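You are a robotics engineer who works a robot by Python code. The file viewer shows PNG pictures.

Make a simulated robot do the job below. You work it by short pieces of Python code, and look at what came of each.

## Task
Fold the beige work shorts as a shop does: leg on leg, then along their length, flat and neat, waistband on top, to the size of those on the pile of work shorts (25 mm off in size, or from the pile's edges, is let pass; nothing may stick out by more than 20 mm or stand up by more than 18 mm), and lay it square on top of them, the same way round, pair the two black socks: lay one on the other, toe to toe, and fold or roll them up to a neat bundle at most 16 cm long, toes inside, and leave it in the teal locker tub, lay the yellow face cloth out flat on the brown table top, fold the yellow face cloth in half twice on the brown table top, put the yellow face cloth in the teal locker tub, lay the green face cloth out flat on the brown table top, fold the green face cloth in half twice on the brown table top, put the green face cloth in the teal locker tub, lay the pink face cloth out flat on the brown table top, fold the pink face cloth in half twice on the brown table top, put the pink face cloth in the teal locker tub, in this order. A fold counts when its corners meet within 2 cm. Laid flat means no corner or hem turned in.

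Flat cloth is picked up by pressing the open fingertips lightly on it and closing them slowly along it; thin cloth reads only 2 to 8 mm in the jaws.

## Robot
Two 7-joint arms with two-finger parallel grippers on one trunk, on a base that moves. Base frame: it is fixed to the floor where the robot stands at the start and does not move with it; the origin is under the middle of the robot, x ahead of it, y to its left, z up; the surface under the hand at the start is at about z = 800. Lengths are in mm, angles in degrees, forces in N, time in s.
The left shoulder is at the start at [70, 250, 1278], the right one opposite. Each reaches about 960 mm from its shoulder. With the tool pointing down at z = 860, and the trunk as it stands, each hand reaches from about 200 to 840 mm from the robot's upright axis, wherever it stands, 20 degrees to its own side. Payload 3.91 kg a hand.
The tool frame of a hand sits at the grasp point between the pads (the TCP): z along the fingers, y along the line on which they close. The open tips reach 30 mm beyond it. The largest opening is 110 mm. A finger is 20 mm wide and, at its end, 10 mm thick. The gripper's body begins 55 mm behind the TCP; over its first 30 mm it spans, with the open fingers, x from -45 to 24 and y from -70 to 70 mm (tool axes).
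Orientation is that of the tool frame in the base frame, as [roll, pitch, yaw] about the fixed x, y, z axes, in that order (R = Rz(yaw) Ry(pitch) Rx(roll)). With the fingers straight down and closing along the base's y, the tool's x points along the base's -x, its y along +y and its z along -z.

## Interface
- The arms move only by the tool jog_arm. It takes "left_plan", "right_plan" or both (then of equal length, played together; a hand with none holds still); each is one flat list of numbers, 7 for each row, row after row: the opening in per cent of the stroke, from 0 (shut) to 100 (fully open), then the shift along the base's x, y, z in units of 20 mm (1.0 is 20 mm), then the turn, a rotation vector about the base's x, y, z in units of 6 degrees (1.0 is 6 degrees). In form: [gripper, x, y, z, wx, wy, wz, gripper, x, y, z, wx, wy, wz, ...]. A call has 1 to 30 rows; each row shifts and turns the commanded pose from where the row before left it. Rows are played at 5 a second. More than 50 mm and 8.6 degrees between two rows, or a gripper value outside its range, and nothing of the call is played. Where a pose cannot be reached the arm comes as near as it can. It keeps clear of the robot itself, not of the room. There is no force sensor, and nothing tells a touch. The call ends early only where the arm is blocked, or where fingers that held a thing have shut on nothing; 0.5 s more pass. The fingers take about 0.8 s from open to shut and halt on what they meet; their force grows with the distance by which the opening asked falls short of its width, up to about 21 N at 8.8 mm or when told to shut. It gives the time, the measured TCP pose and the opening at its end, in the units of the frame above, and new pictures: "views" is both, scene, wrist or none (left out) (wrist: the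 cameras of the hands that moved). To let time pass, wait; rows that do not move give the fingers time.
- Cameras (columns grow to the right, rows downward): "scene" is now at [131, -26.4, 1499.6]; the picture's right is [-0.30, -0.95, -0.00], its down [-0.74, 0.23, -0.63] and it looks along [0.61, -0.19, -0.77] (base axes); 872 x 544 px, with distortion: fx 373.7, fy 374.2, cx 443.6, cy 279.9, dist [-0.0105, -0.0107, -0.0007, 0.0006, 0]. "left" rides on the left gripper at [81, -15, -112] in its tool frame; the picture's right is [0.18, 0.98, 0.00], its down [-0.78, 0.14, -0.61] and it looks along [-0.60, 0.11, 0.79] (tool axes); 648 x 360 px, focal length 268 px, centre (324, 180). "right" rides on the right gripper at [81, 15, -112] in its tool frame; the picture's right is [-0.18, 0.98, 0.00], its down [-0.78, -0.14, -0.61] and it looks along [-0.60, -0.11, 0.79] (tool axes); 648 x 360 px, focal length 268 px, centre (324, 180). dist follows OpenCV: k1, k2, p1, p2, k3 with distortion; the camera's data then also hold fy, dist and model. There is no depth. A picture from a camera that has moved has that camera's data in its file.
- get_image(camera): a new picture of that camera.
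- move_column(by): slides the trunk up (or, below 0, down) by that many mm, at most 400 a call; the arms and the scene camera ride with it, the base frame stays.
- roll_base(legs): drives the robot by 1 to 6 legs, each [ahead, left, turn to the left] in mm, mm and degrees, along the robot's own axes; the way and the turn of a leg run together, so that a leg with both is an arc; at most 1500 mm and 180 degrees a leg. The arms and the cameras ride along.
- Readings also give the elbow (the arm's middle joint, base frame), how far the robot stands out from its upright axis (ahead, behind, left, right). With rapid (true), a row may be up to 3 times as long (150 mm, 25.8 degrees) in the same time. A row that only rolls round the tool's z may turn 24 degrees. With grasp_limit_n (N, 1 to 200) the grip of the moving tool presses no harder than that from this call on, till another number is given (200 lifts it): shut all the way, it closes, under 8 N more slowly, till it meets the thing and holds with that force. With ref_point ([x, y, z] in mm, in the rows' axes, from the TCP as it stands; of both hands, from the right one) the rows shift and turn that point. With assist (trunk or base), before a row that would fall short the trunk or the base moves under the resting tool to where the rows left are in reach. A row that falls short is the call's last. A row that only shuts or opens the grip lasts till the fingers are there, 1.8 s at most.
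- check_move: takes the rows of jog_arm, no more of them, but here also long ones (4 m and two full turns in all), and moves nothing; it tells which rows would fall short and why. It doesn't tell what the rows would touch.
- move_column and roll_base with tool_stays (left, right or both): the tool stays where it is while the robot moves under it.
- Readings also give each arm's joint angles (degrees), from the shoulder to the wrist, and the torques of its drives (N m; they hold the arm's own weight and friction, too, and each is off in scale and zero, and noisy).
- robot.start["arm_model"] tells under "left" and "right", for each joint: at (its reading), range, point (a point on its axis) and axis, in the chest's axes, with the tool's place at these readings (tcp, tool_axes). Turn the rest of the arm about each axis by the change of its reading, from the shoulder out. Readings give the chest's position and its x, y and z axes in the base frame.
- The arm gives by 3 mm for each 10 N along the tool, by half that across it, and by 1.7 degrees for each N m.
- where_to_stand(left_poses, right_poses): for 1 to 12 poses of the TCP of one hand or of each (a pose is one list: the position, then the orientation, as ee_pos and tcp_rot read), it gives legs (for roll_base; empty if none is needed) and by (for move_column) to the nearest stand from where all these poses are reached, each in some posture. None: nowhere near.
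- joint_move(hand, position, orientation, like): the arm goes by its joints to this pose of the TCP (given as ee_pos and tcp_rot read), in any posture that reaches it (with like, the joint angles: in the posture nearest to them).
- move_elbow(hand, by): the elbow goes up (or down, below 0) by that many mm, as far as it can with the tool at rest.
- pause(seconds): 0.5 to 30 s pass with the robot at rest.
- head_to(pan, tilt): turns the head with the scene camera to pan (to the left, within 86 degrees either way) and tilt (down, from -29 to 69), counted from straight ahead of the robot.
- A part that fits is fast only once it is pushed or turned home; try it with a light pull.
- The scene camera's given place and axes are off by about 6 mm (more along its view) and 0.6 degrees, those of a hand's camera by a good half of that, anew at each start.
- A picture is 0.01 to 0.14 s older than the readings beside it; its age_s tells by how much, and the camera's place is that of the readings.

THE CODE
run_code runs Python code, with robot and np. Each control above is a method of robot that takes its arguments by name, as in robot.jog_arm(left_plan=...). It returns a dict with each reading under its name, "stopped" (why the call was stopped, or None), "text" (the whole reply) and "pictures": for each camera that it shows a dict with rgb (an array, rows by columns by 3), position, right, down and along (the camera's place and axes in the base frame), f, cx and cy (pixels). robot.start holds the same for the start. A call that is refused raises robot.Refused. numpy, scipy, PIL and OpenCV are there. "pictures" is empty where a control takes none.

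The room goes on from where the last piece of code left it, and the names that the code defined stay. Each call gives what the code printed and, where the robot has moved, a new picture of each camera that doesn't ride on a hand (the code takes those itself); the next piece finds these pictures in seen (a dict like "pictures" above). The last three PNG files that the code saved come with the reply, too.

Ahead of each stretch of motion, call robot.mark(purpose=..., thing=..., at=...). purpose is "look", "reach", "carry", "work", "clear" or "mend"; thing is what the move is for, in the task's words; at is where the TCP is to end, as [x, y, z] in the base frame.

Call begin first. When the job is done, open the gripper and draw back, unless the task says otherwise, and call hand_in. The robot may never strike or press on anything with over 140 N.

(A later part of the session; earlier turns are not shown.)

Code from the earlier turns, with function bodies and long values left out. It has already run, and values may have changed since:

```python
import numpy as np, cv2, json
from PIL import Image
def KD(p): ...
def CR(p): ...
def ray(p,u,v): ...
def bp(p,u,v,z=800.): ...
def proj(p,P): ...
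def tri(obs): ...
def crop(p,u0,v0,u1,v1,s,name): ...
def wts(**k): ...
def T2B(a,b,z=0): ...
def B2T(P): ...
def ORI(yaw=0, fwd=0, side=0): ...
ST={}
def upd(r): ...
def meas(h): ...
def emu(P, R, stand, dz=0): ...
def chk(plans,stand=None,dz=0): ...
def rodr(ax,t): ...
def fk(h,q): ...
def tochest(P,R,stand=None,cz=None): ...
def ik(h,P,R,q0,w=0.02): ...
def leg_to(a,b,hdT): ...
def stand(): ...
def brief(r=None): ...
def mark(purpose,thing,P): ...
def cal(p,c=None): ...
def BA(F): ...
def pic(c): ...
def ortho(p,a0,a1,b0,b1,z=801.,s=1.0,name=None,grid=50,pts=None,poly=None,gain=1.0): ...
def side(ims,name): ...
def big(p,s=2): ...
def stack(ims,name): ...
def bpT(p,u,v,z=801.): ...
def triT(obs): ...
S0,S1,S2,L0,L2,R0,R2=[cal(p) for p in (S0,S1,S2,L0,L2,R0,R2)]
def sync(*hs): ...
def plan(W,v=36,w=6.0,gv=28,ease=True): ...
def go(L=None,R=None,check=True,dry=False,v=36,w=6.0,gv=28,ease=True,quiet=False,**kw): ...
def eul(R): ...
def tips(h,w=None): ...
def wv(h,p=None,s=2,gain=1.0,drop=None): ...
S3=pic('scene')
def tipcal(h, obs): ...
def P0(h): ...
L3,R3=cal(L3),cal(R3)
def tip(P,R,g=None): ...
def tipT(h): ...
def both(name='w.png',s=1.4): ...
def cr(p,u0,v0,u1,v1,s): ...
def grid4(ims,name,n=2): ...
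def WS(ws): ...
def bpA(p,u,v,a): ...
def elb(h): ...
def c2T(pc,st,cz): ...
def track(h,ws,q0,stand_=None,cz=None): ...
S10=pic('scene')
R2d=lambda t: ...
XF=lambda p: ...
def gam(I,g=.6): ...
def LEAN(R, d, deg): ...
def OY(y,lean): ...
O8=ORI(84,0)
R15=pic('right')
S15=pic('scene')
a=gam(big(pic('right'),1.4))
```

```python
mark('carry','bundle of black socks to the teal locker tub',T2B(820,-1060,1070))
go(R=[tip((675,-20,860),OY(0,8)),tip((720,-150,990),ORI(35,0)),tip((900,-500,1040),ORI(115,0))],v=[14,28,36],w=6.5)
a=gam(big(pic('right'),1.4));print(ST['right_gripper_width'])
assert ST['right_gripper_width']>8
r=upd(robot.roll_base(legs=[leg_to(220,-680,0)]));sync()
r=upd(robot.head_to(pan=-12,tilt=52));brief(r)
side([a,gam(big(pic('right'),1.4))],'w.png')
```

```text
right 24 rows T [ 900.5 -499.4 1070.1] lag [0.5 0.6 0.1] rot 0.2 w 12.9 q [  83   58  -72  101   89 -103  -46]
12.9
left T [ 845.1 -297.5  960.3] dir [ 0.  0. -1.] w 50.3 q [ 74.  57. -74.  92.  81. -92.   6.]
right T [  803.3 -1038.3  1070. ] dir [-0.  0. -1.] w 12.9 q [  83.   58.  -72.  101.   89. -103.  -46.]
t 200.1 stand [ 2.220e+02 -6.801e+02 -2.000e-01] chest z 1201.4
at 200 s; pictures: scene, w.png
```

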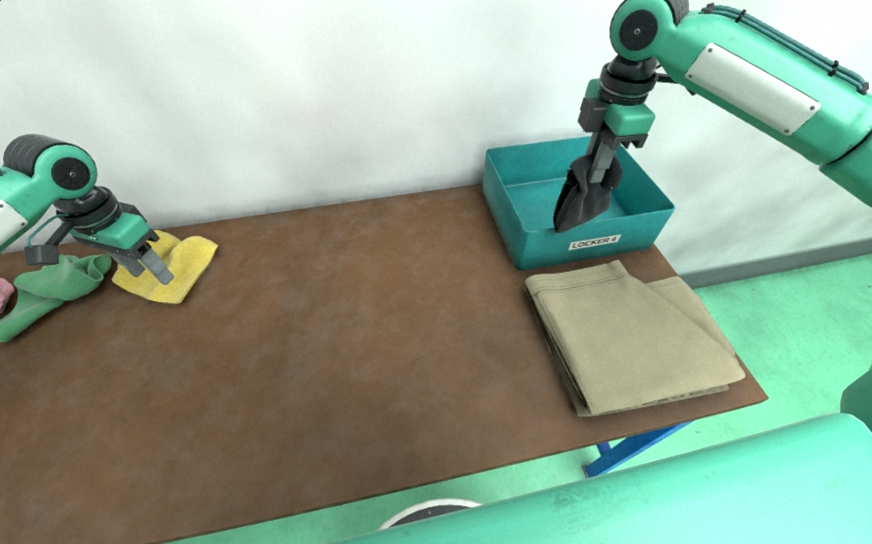

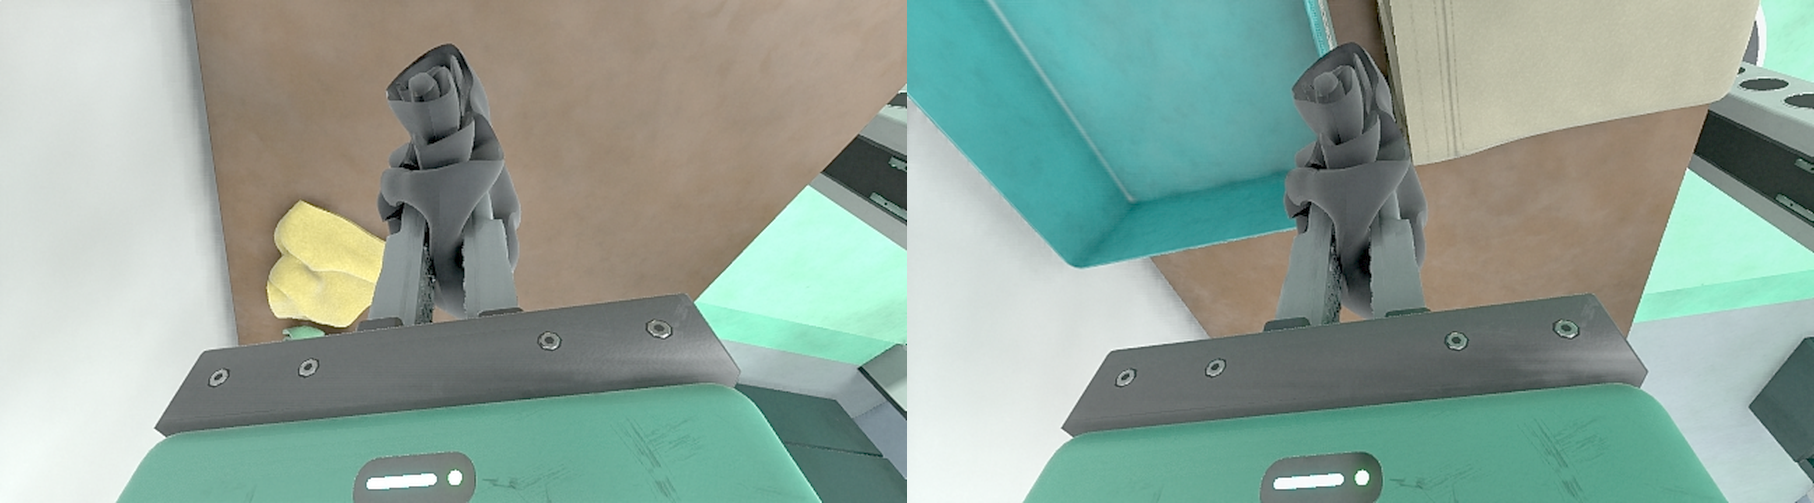

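```python
O9=ORI(90,0)
mark('carry','bundle of black socks into the teal locker tub',T2B(945,-1202,858))
go(R=[tip((862,-1170,1035),O9),tip((876,-1202,960),O9),tip((880,-1202,895),O9),tip((915,-1202,850),O9),tip((948,-1202,828),O9)],v=[32,26,22,16,12])
R16=pic('right');S16=pic('scene')
side([gam(big(R16,1.4)),gam(cr(S16,480,120,700,280,3.6))],'w.png')
```

```text
right 18 rows T [  947.7 -1201.5   857.9] lag [-0.3  0.5 -0.1] rot 0.3 w 12.9 q [ 71  44 -76  47  80 -81 -88]
at 205 s; pictures: scene, w.png
```

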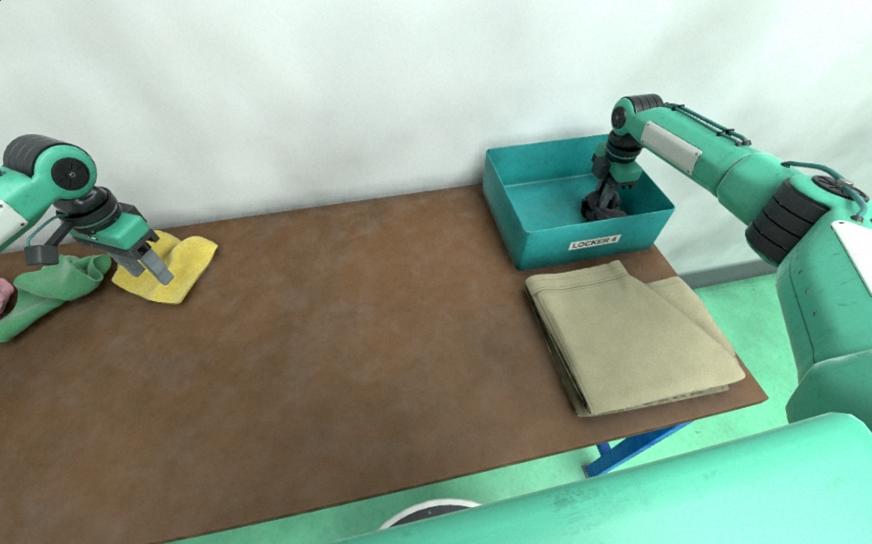

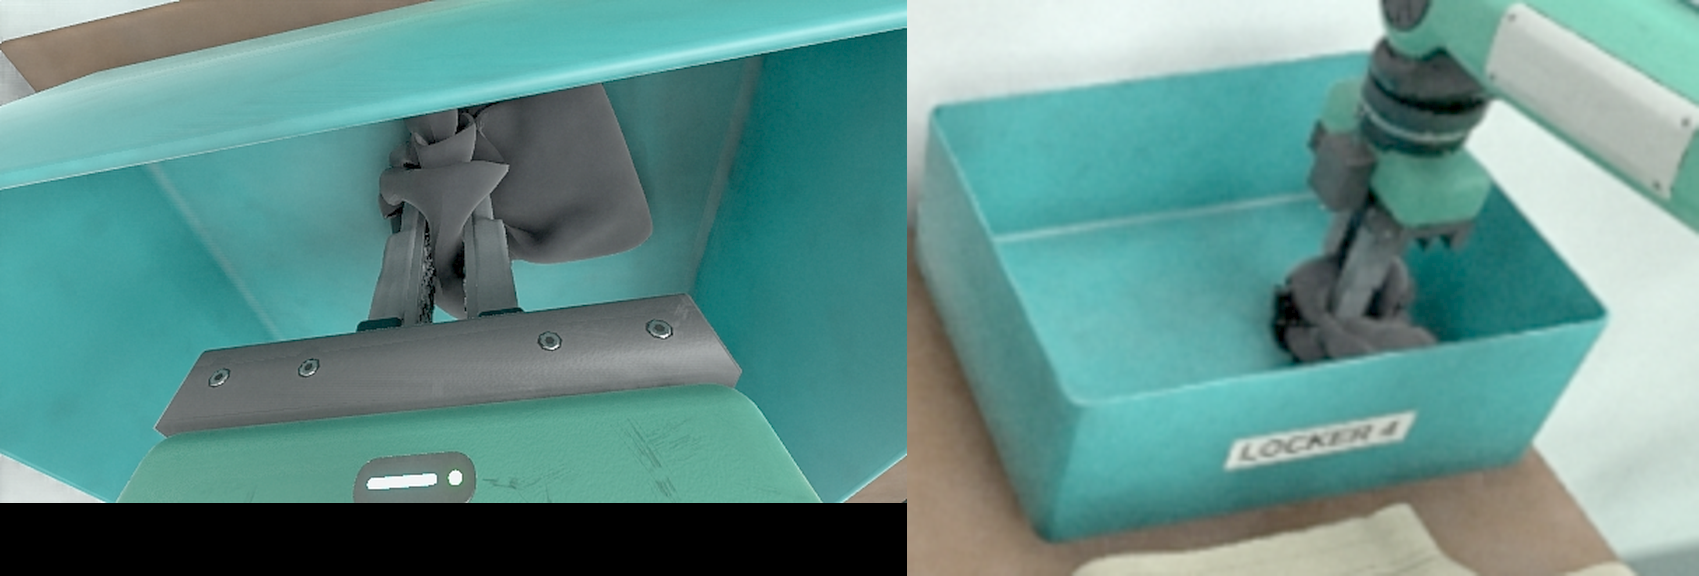

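```python
mark('clear','bundle of black socks',T2B(930,-1130,1000))
go(R=[tip((960,-1202,832),O9,50),tip((975,-1200,845),O9,60),tip((965,-1185,900),O9,60),tip((930,-1150,960),O9,60)],v=[10,12,24,30],gv=12)
R16=pic('right');S16=pic('scene')
side([gam(big(R16,1.4)),gam(cr(S16,480,120,700,280,3.6))],'w.png')
gam(ortho(R16,820,1090,-1290,-1080,z=820,s=4,grid=20)).save('o1.png')
```

```text
right 11 rows T [  930.1 -1149.    989.7] lag [ 0.1  1.  -0.3] rot 0.2 w 60.1 q [ 80  50 -76  66  81 -94 -75]
at 207 s; pictures: scene, w.png, o1.png
```

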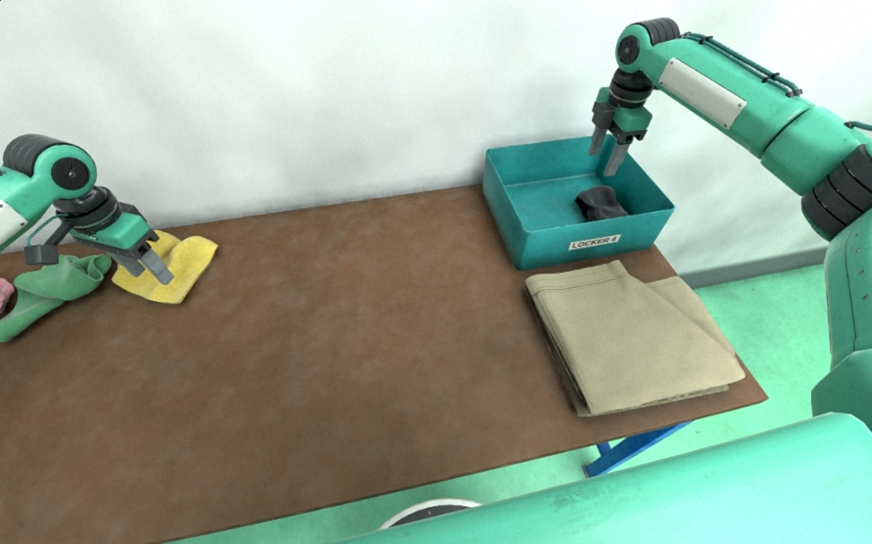

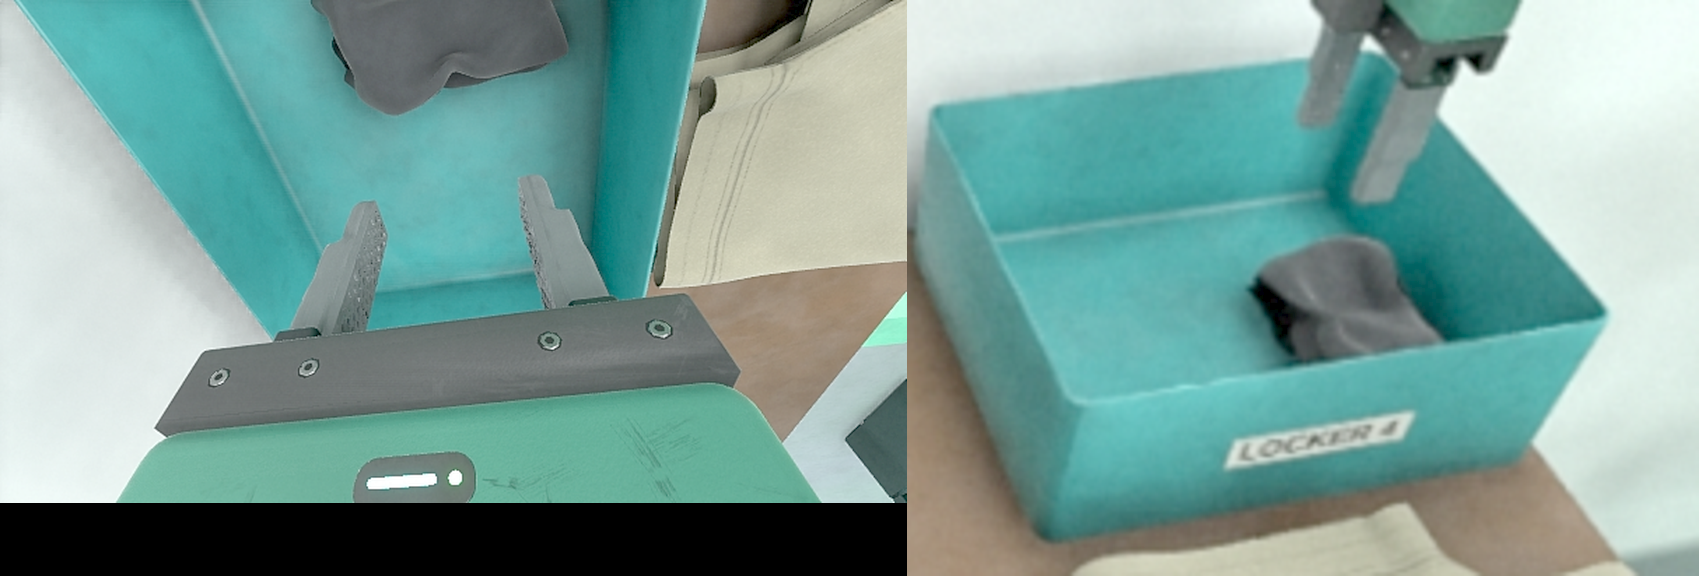

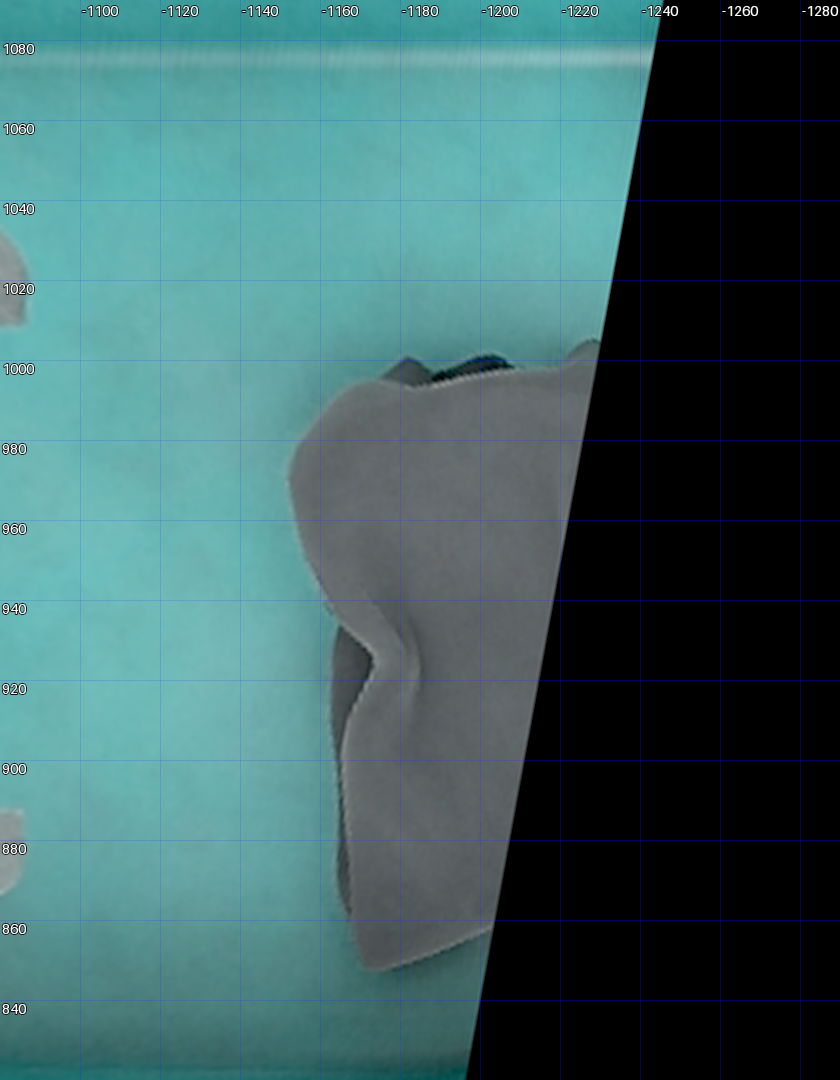

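```python
mark('look','length of the bundle of black socks',T2B(985,-1215,965))
go(R=[tip((995,-1222,935),ORI(90,8),30)])
R17=pic('right')
gam(big(R17,2)).save('w.png')
gam(ortho(R17,820,1090,-1290,-1080,z=820,s=4,grid=20)).save('o1.png')
```

```text
right 3 rows T [  990.7 -1221.7   965. ] lag [-0.1  0.3  0.3] rot 0.2 w 29.6 q [ 80  44 -73  44  78 -83 -92]
at 208 s; pictures: scene, w.png, o1.png
```

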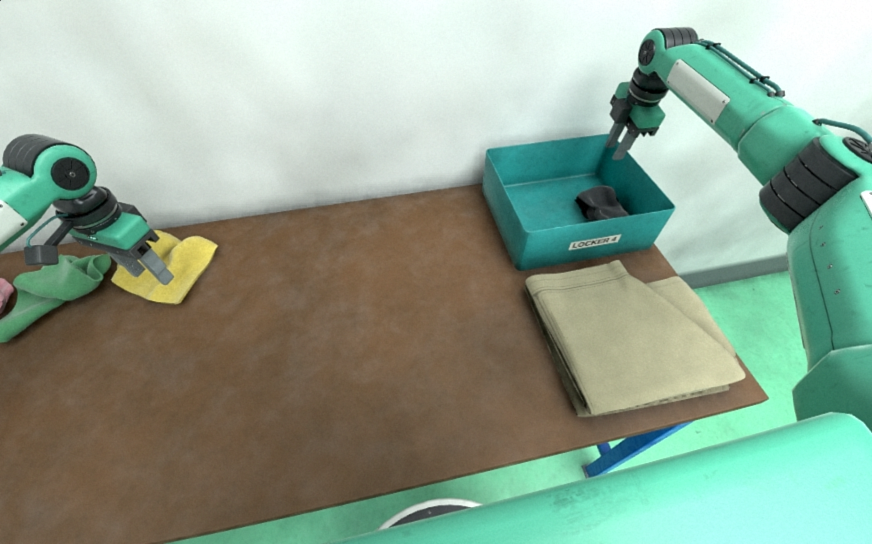

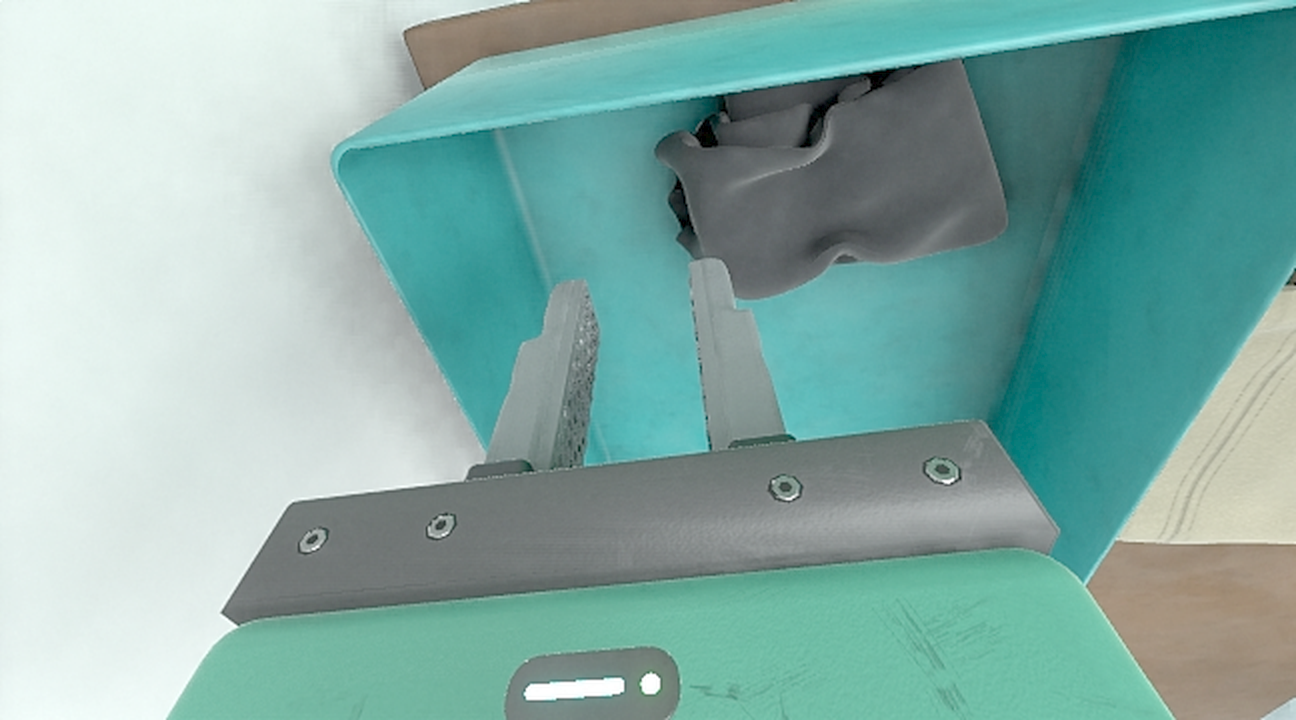

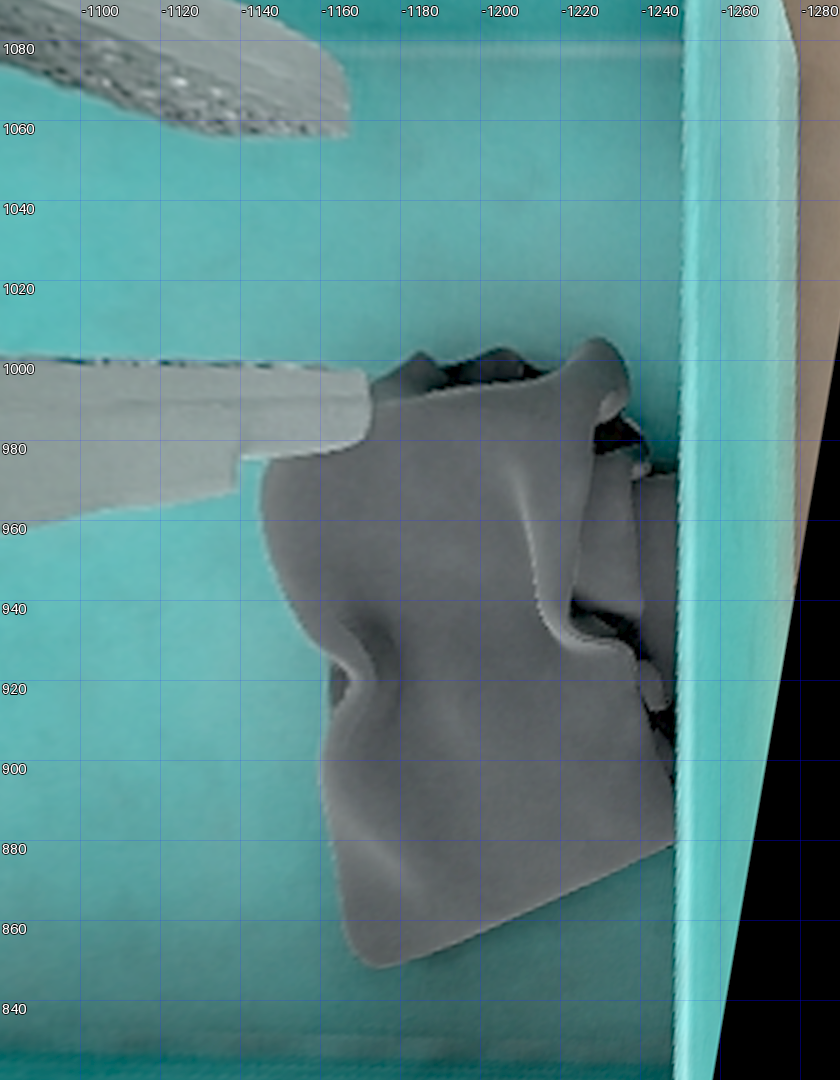

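```python
mark('mend','bundle of black socks',T2B(965,-1200,840))
go(R=[tip((1020,-1200,940),ORI(30,14,-3),40),tip((1030,-1200,890),ORI(0,17,-4),40),tip((1030,-1200,811),ORI(0,17,-4),40)],v=[30,26,18],w=7.5)
a=gam(big(pic('right'),1.4))
go(R=[tip((965,-1200,809.5),ORI(0,5,-4),40)],v=8)
b=gam(big(pic('right'),1.4))
side([a,b],'w.png')
```

```text
right 20 rows T [ 1021.2 -1197.7   839.1] lag [-0.   0.3 -0.5] rot 0.3 w 41.0 q [ 68  38 -70  40  70 -64   0]
right 8 rows T [  961.7 -1197.5   839.4] lag [-0.6  0.4  0.1] rot 0.2 w 39.8 q [ 68  43 -74  49  73 -76   5]
at 215 s; pictures: scene, w.png
```

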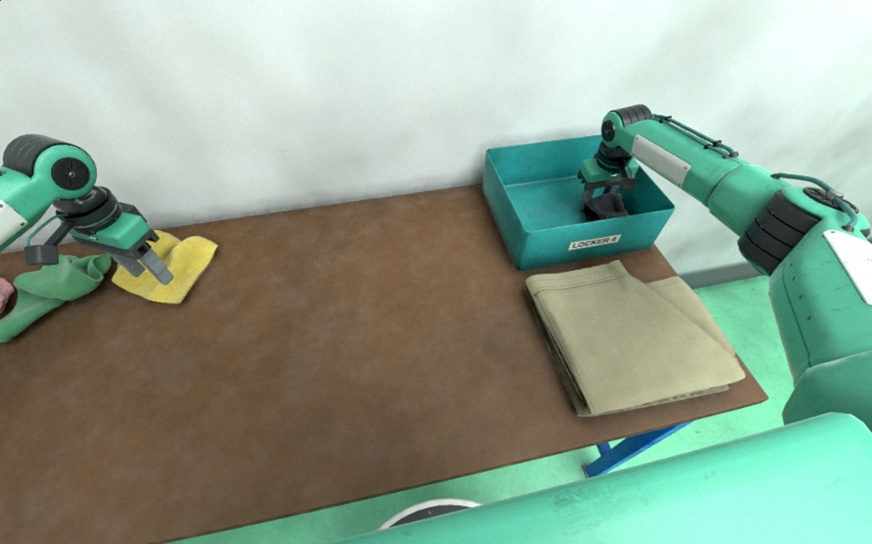

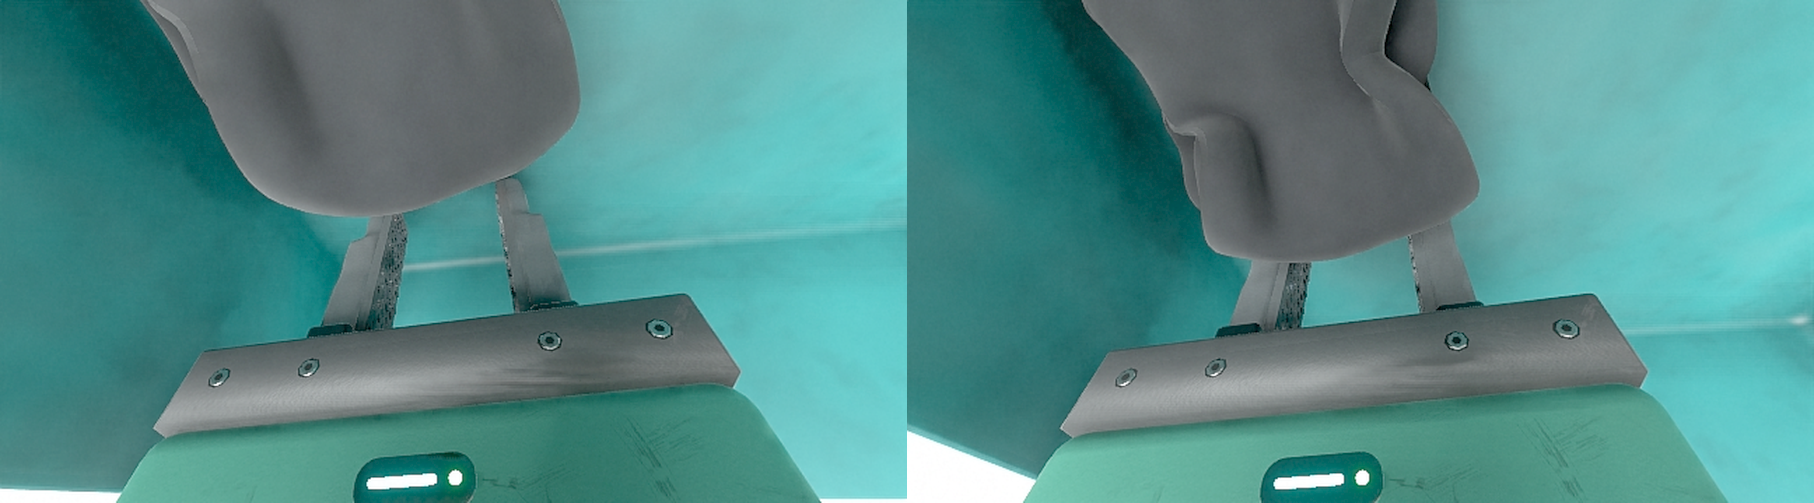

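```python
mark('clear','bundle of black socks',T2B(905,-1180,1000))
go(R=[tip((980,-1198,820),ORI(0,6,-4),40),tip((960,-1192,900),ORI(0,0,-2),50),tip((900,-1180,970),ORI(0,-16,0),60)],v=[12,26,30])
R18=pic('right');S18=pic('scene')
gam(big(R18,2)).save('w.png')
side([gam(ortho(R18,800,1040,-1290,-1100,z=825,s=4,grid=20)),gam(ortho(S18,800,1040,-1290,-1100,z=840,s=4,grid=20))],'o1.png')
```

```text
right 8 rows T [  908.3 -1179.9   999.4] lag [0.  0.1 0.6] rot 0.1 w 60.8 q [  81   45  -74   52   80 -110    6]
at 217 s; pictures: scene, w.png, o1.png
```

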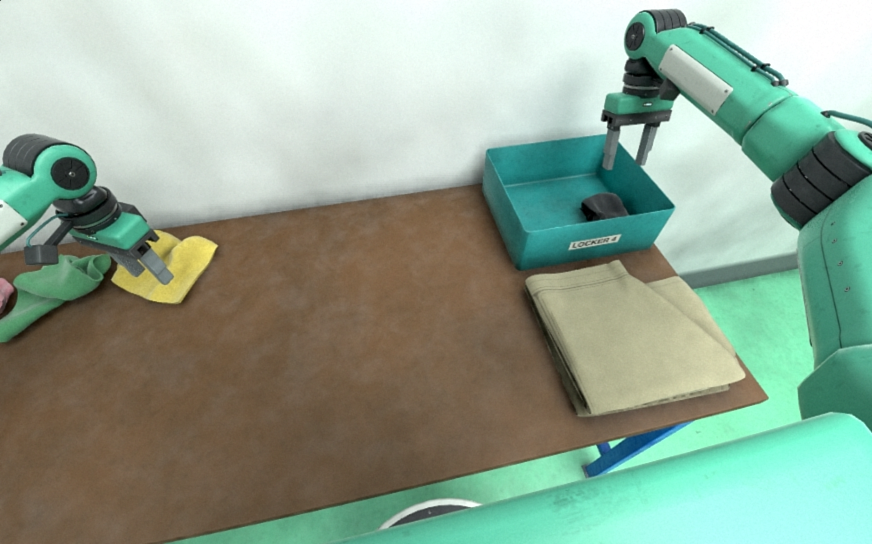

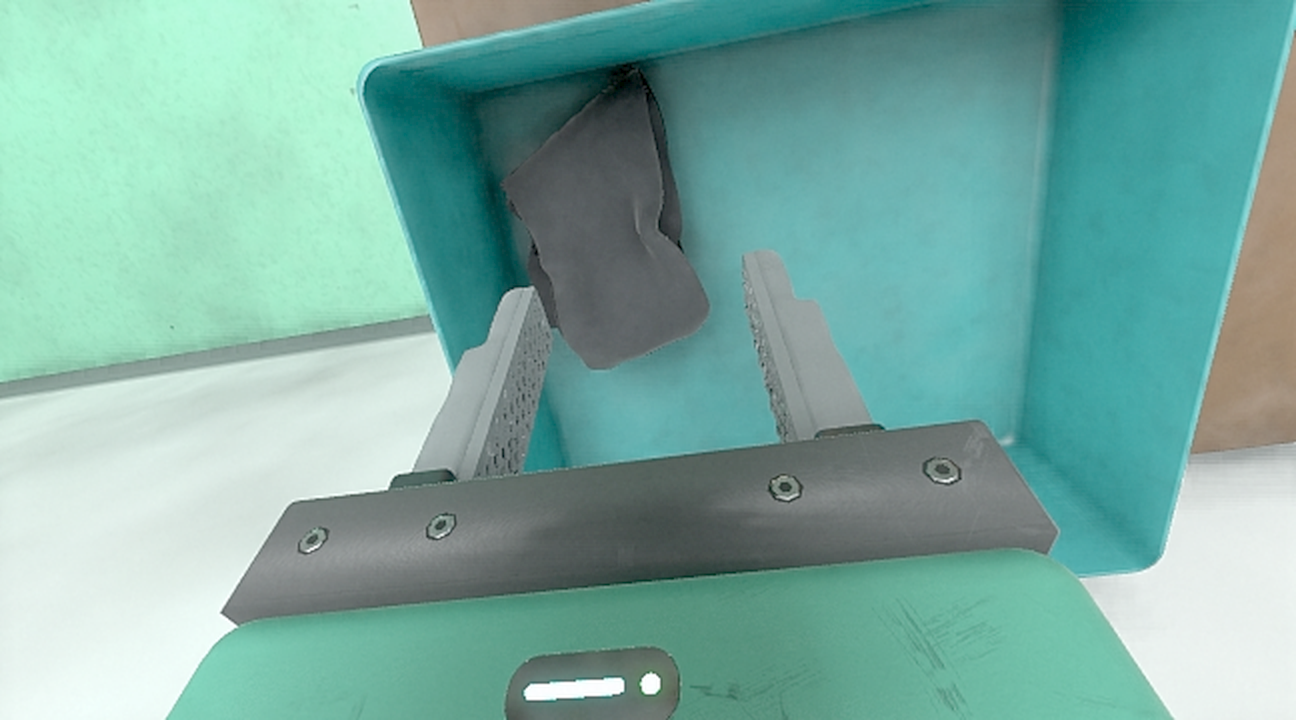

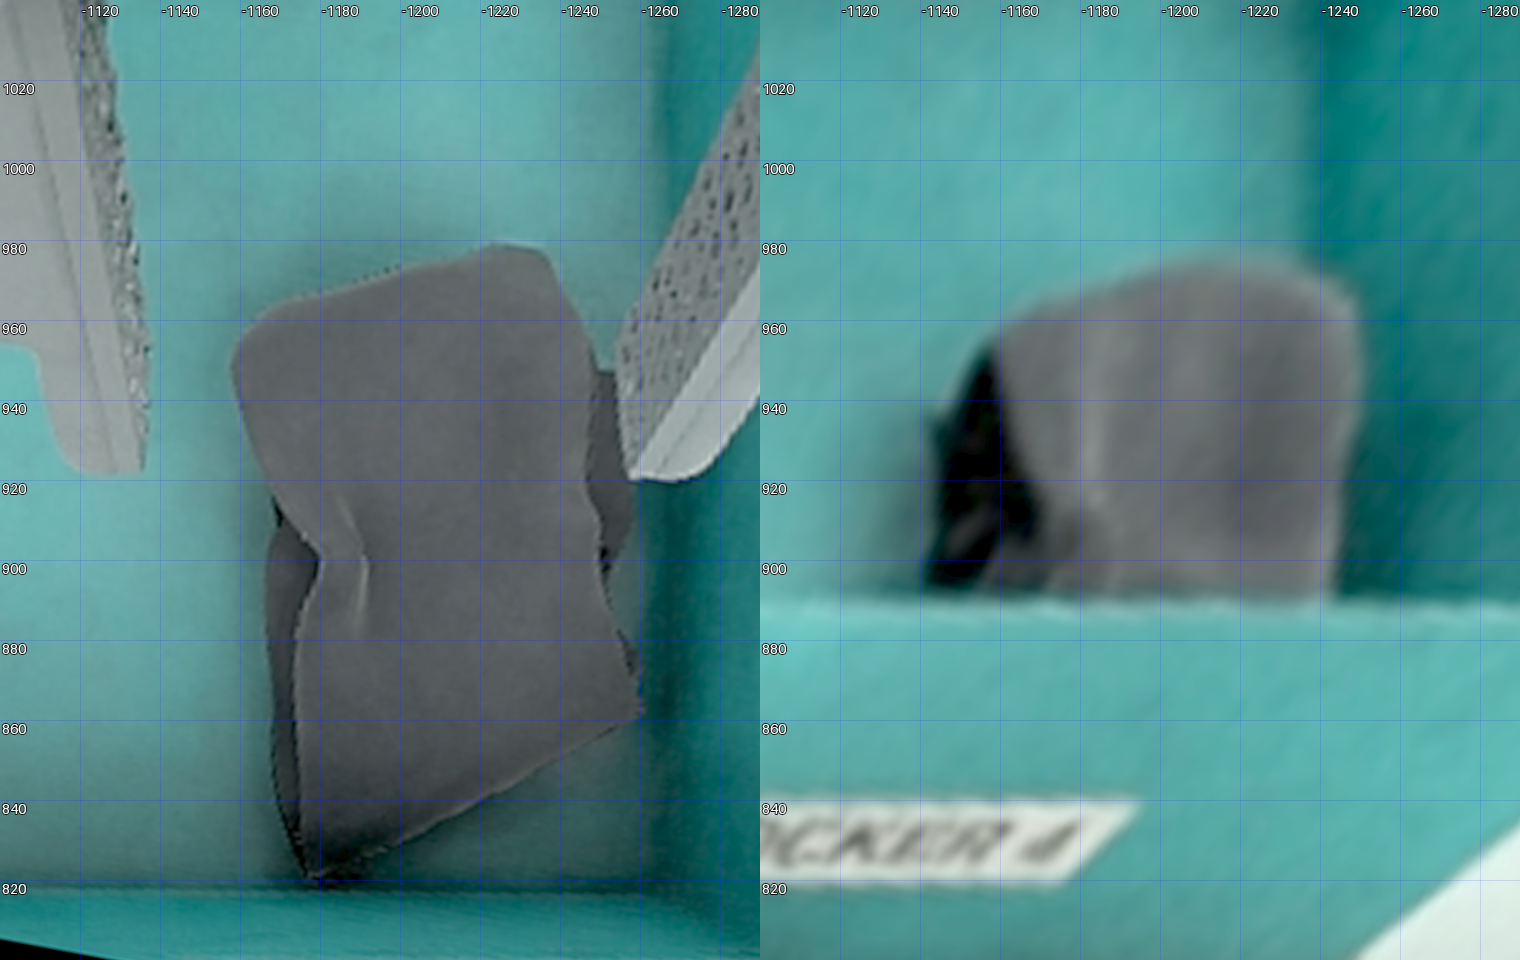

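```python
mark('mend','bundle of black socks',T2B(950,-1200,840))
OA=ORI(80,-3)
go(R=[tip((935,-1195,930),ORI(60,-5),62),tip((950,-1203,870),OA,62),tip((951,-1203,835),OA,62),tip((951,-1203,808),OA,62)],v=[30,26,16,9],w=7.5)
a=gam(big(pic('right'),1.4))
go(R=[tip((935,-1200,807.5),ORI(80,-6),30)],gv=5,ease=False)
go(R=[(None,None,0)])
print(tipT('right'))
side([a,gam(big(pic('right'),1.4))],'w.png')
```

```text
right 19 rows T [  952.4 -1202.4   842.3] lag [-0.2  0.6  4.3] rot 0.1 w 60.8 q [ 71  40 -75  39  79 -83 -82]
right 7 rows T [  939.7 -1199.    842. ] lag [1.5 1.  4.7] rot 0.3 w 30.4 q [ 70  40 -75  41  78 -86 -81]
right 2 rows T [  938.6 -1199.4   842.2] lag [0.5 0.6 4.9] rot 0.2 w 12.5 q [ 70  40 -75  41  79 -86 -81]
[  935.4 -1199.4   812.4]
at 225 s; pictures: scene, w.png
```

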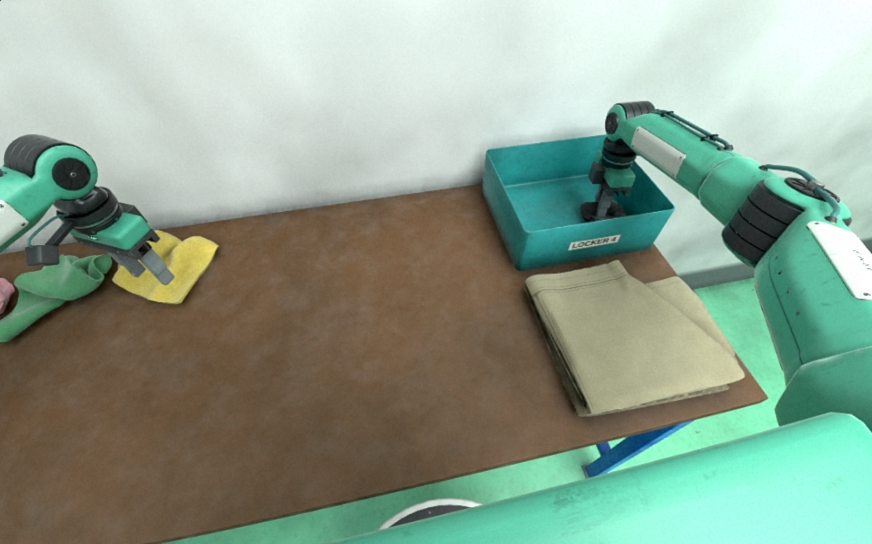

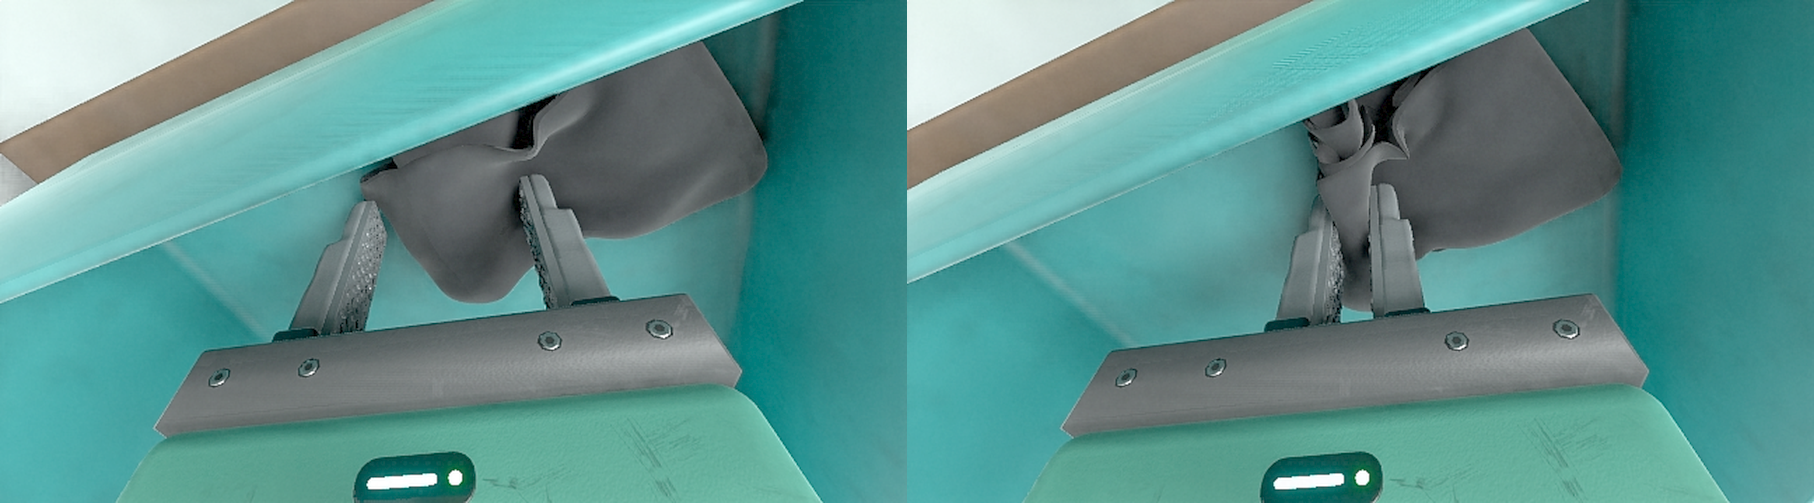

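```python
mark('mend','bundle of black socks',T2B(1000,-1200,975))
go(R=[tip((935,-1200,870),ORI(84,0)),tip((960,-1200,935),ORI(88,4)),tip((1005,-1200,945),ORI(90,9))],v=[16,22,20])
R19=pic('right');S19=pic('scene')
side([gam(big(R19,1.4)),gam(cr(S19,540,110,680,240,5))],'w.png')
```

```text
right 10 rows T [ 1000.4 -1199.7   975.2] lag [0.1 0.3 0.6] rot 0.2 w 12.1 q [ 80  42 -72  45  76 -84 -89]
at 228 s; pictures: scene, w.png
```

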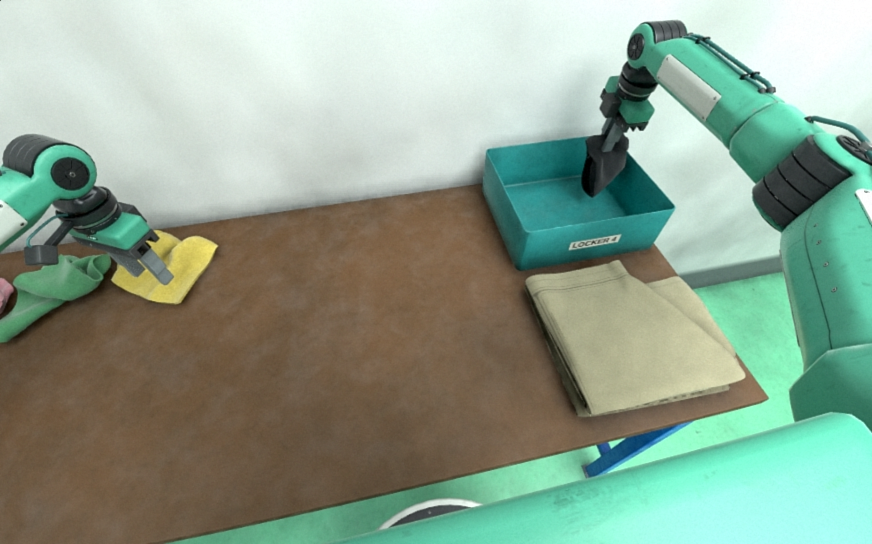

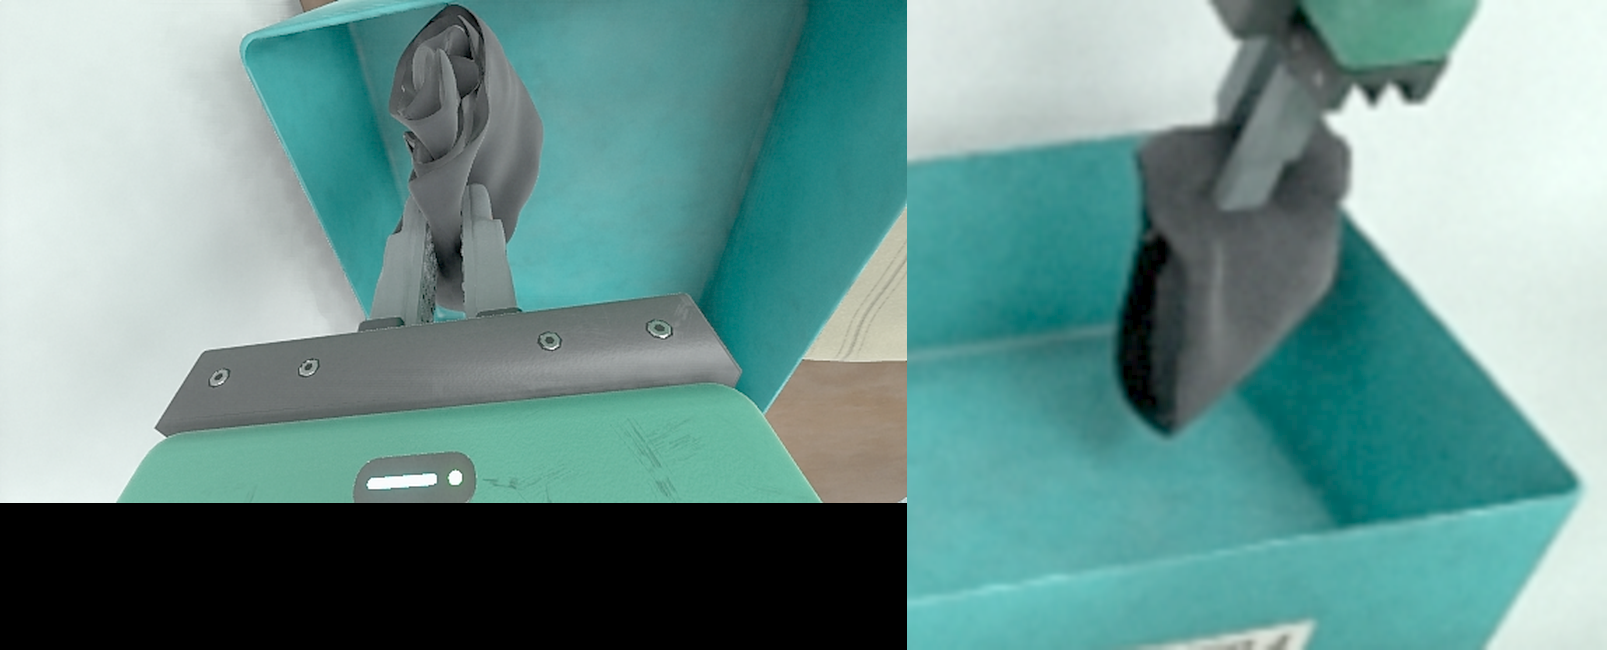

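```python
mark('mend','bundle of black socks',T2B(930,-1202,860))
go(R=[tip((1012,-1202,918),ORI(90,12)),tip((990,-1202,885),ORI(90,14)),tip((962,-1202,852),ORI(90,14)),tip((935,-1202,826),ORI(90,12))],v=14)
go(R=[tip((930,-1202,830),ORI(90,8),46),tip((930,-1202,880),ORI(90,4),56),tip((965,-1185,950),ORI(90,0),50)],v=[10,20,28],gv=10)
R19=pic('right');S19=pic('scene')
side([gam(big(R19,1.4)),gam(cr(S19,540,110,680,240,5))],'w.png')
gam(ortho(R19,840,1090,-1290,-1100,z=825,s=4,grid=20)).save('o1.png')
```

```text
right 11 rows T [  928.5 -1202.3   856.6] lag [-0.3 -0.3  1.3] rot 0.1 w 12.1 q [ 65  54 -72  65  76 -70 -80]
right 11 rows T [  965.2 -1185.5   980.5] lag [ 0.2 -0.5  0.5] rot 0.2 w 50.3 q [ 80  44 -73  50  78 -93 -86]
at 233 s; pictures: scene, w.png, o1.png
```

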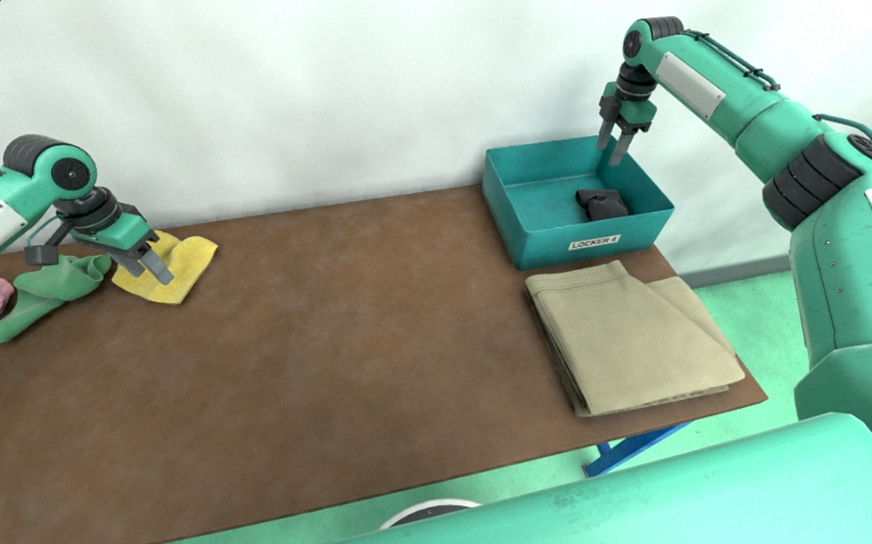

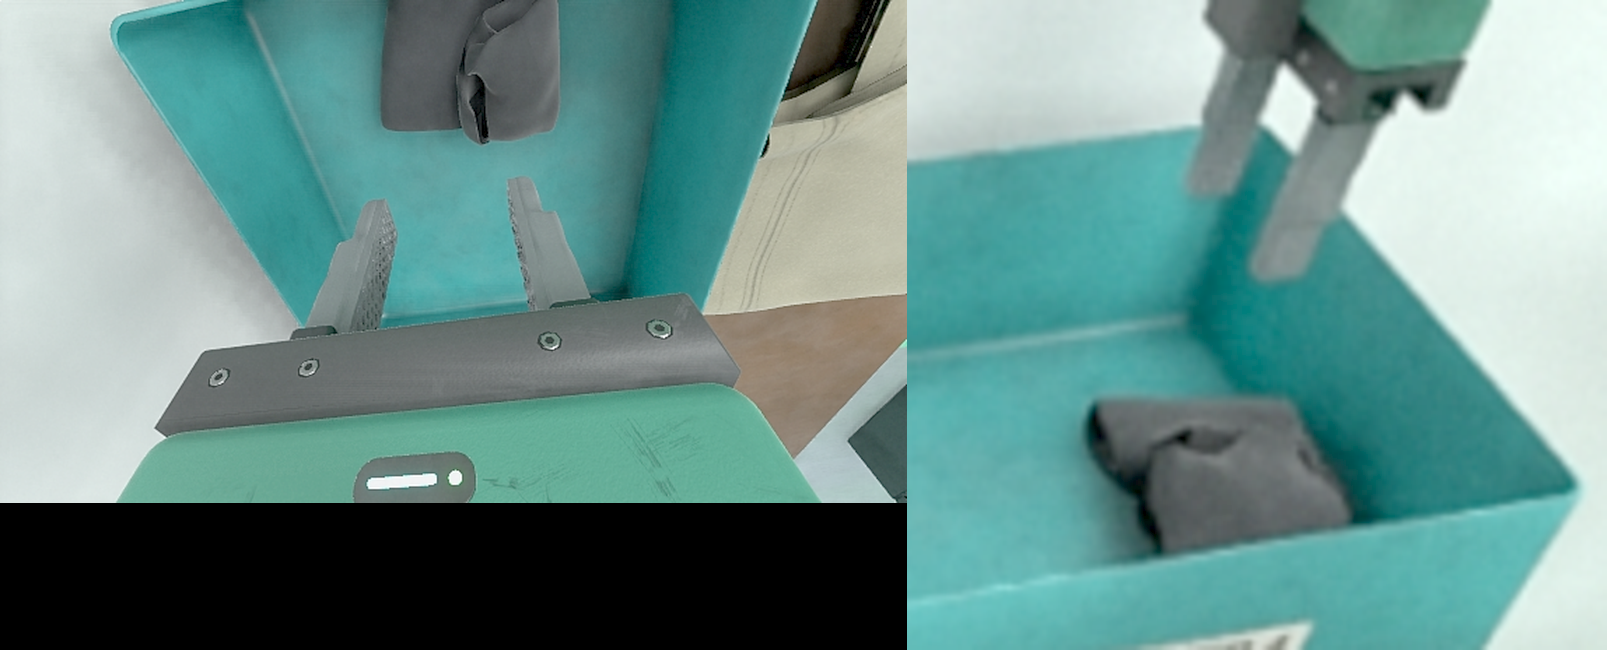

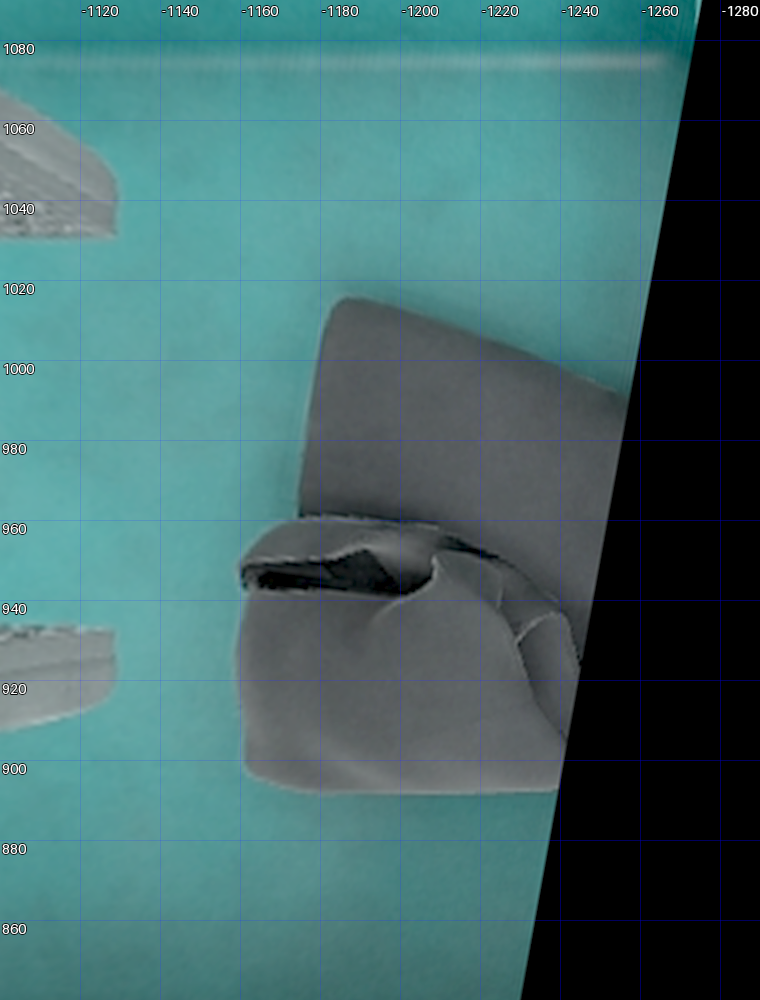

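```python
L20=pic('left')
def around(p,P,r,size=600,g=1.0):
    u,v=proj(p,T2B(*P))[0];k=p['f']*r/np.linalg.norm(T2B(*P)-p['position'])
    M=np.array([[size/(2*k),0,size/2-u*size/(2*k)],[0,size/(2*k),size/2-v*size/(2*k)]])
    I=Image.fromarray(cv2.warpAffine(p['rgb'],M,(size,size),flags=cv2.INTER_CUBIC));I.info['M']=M
    return gam(I,g) if g!=1 else I
Y=(990,-210,820)
grid4([around(p,Y,170,g=1.3) for p in (S0,S1,S3,S10,L20,cal(R3))],'a.png',3)
big(L20,2).save('w.png')
```

```text
at 233 s; pictures: a.png, w.png
```

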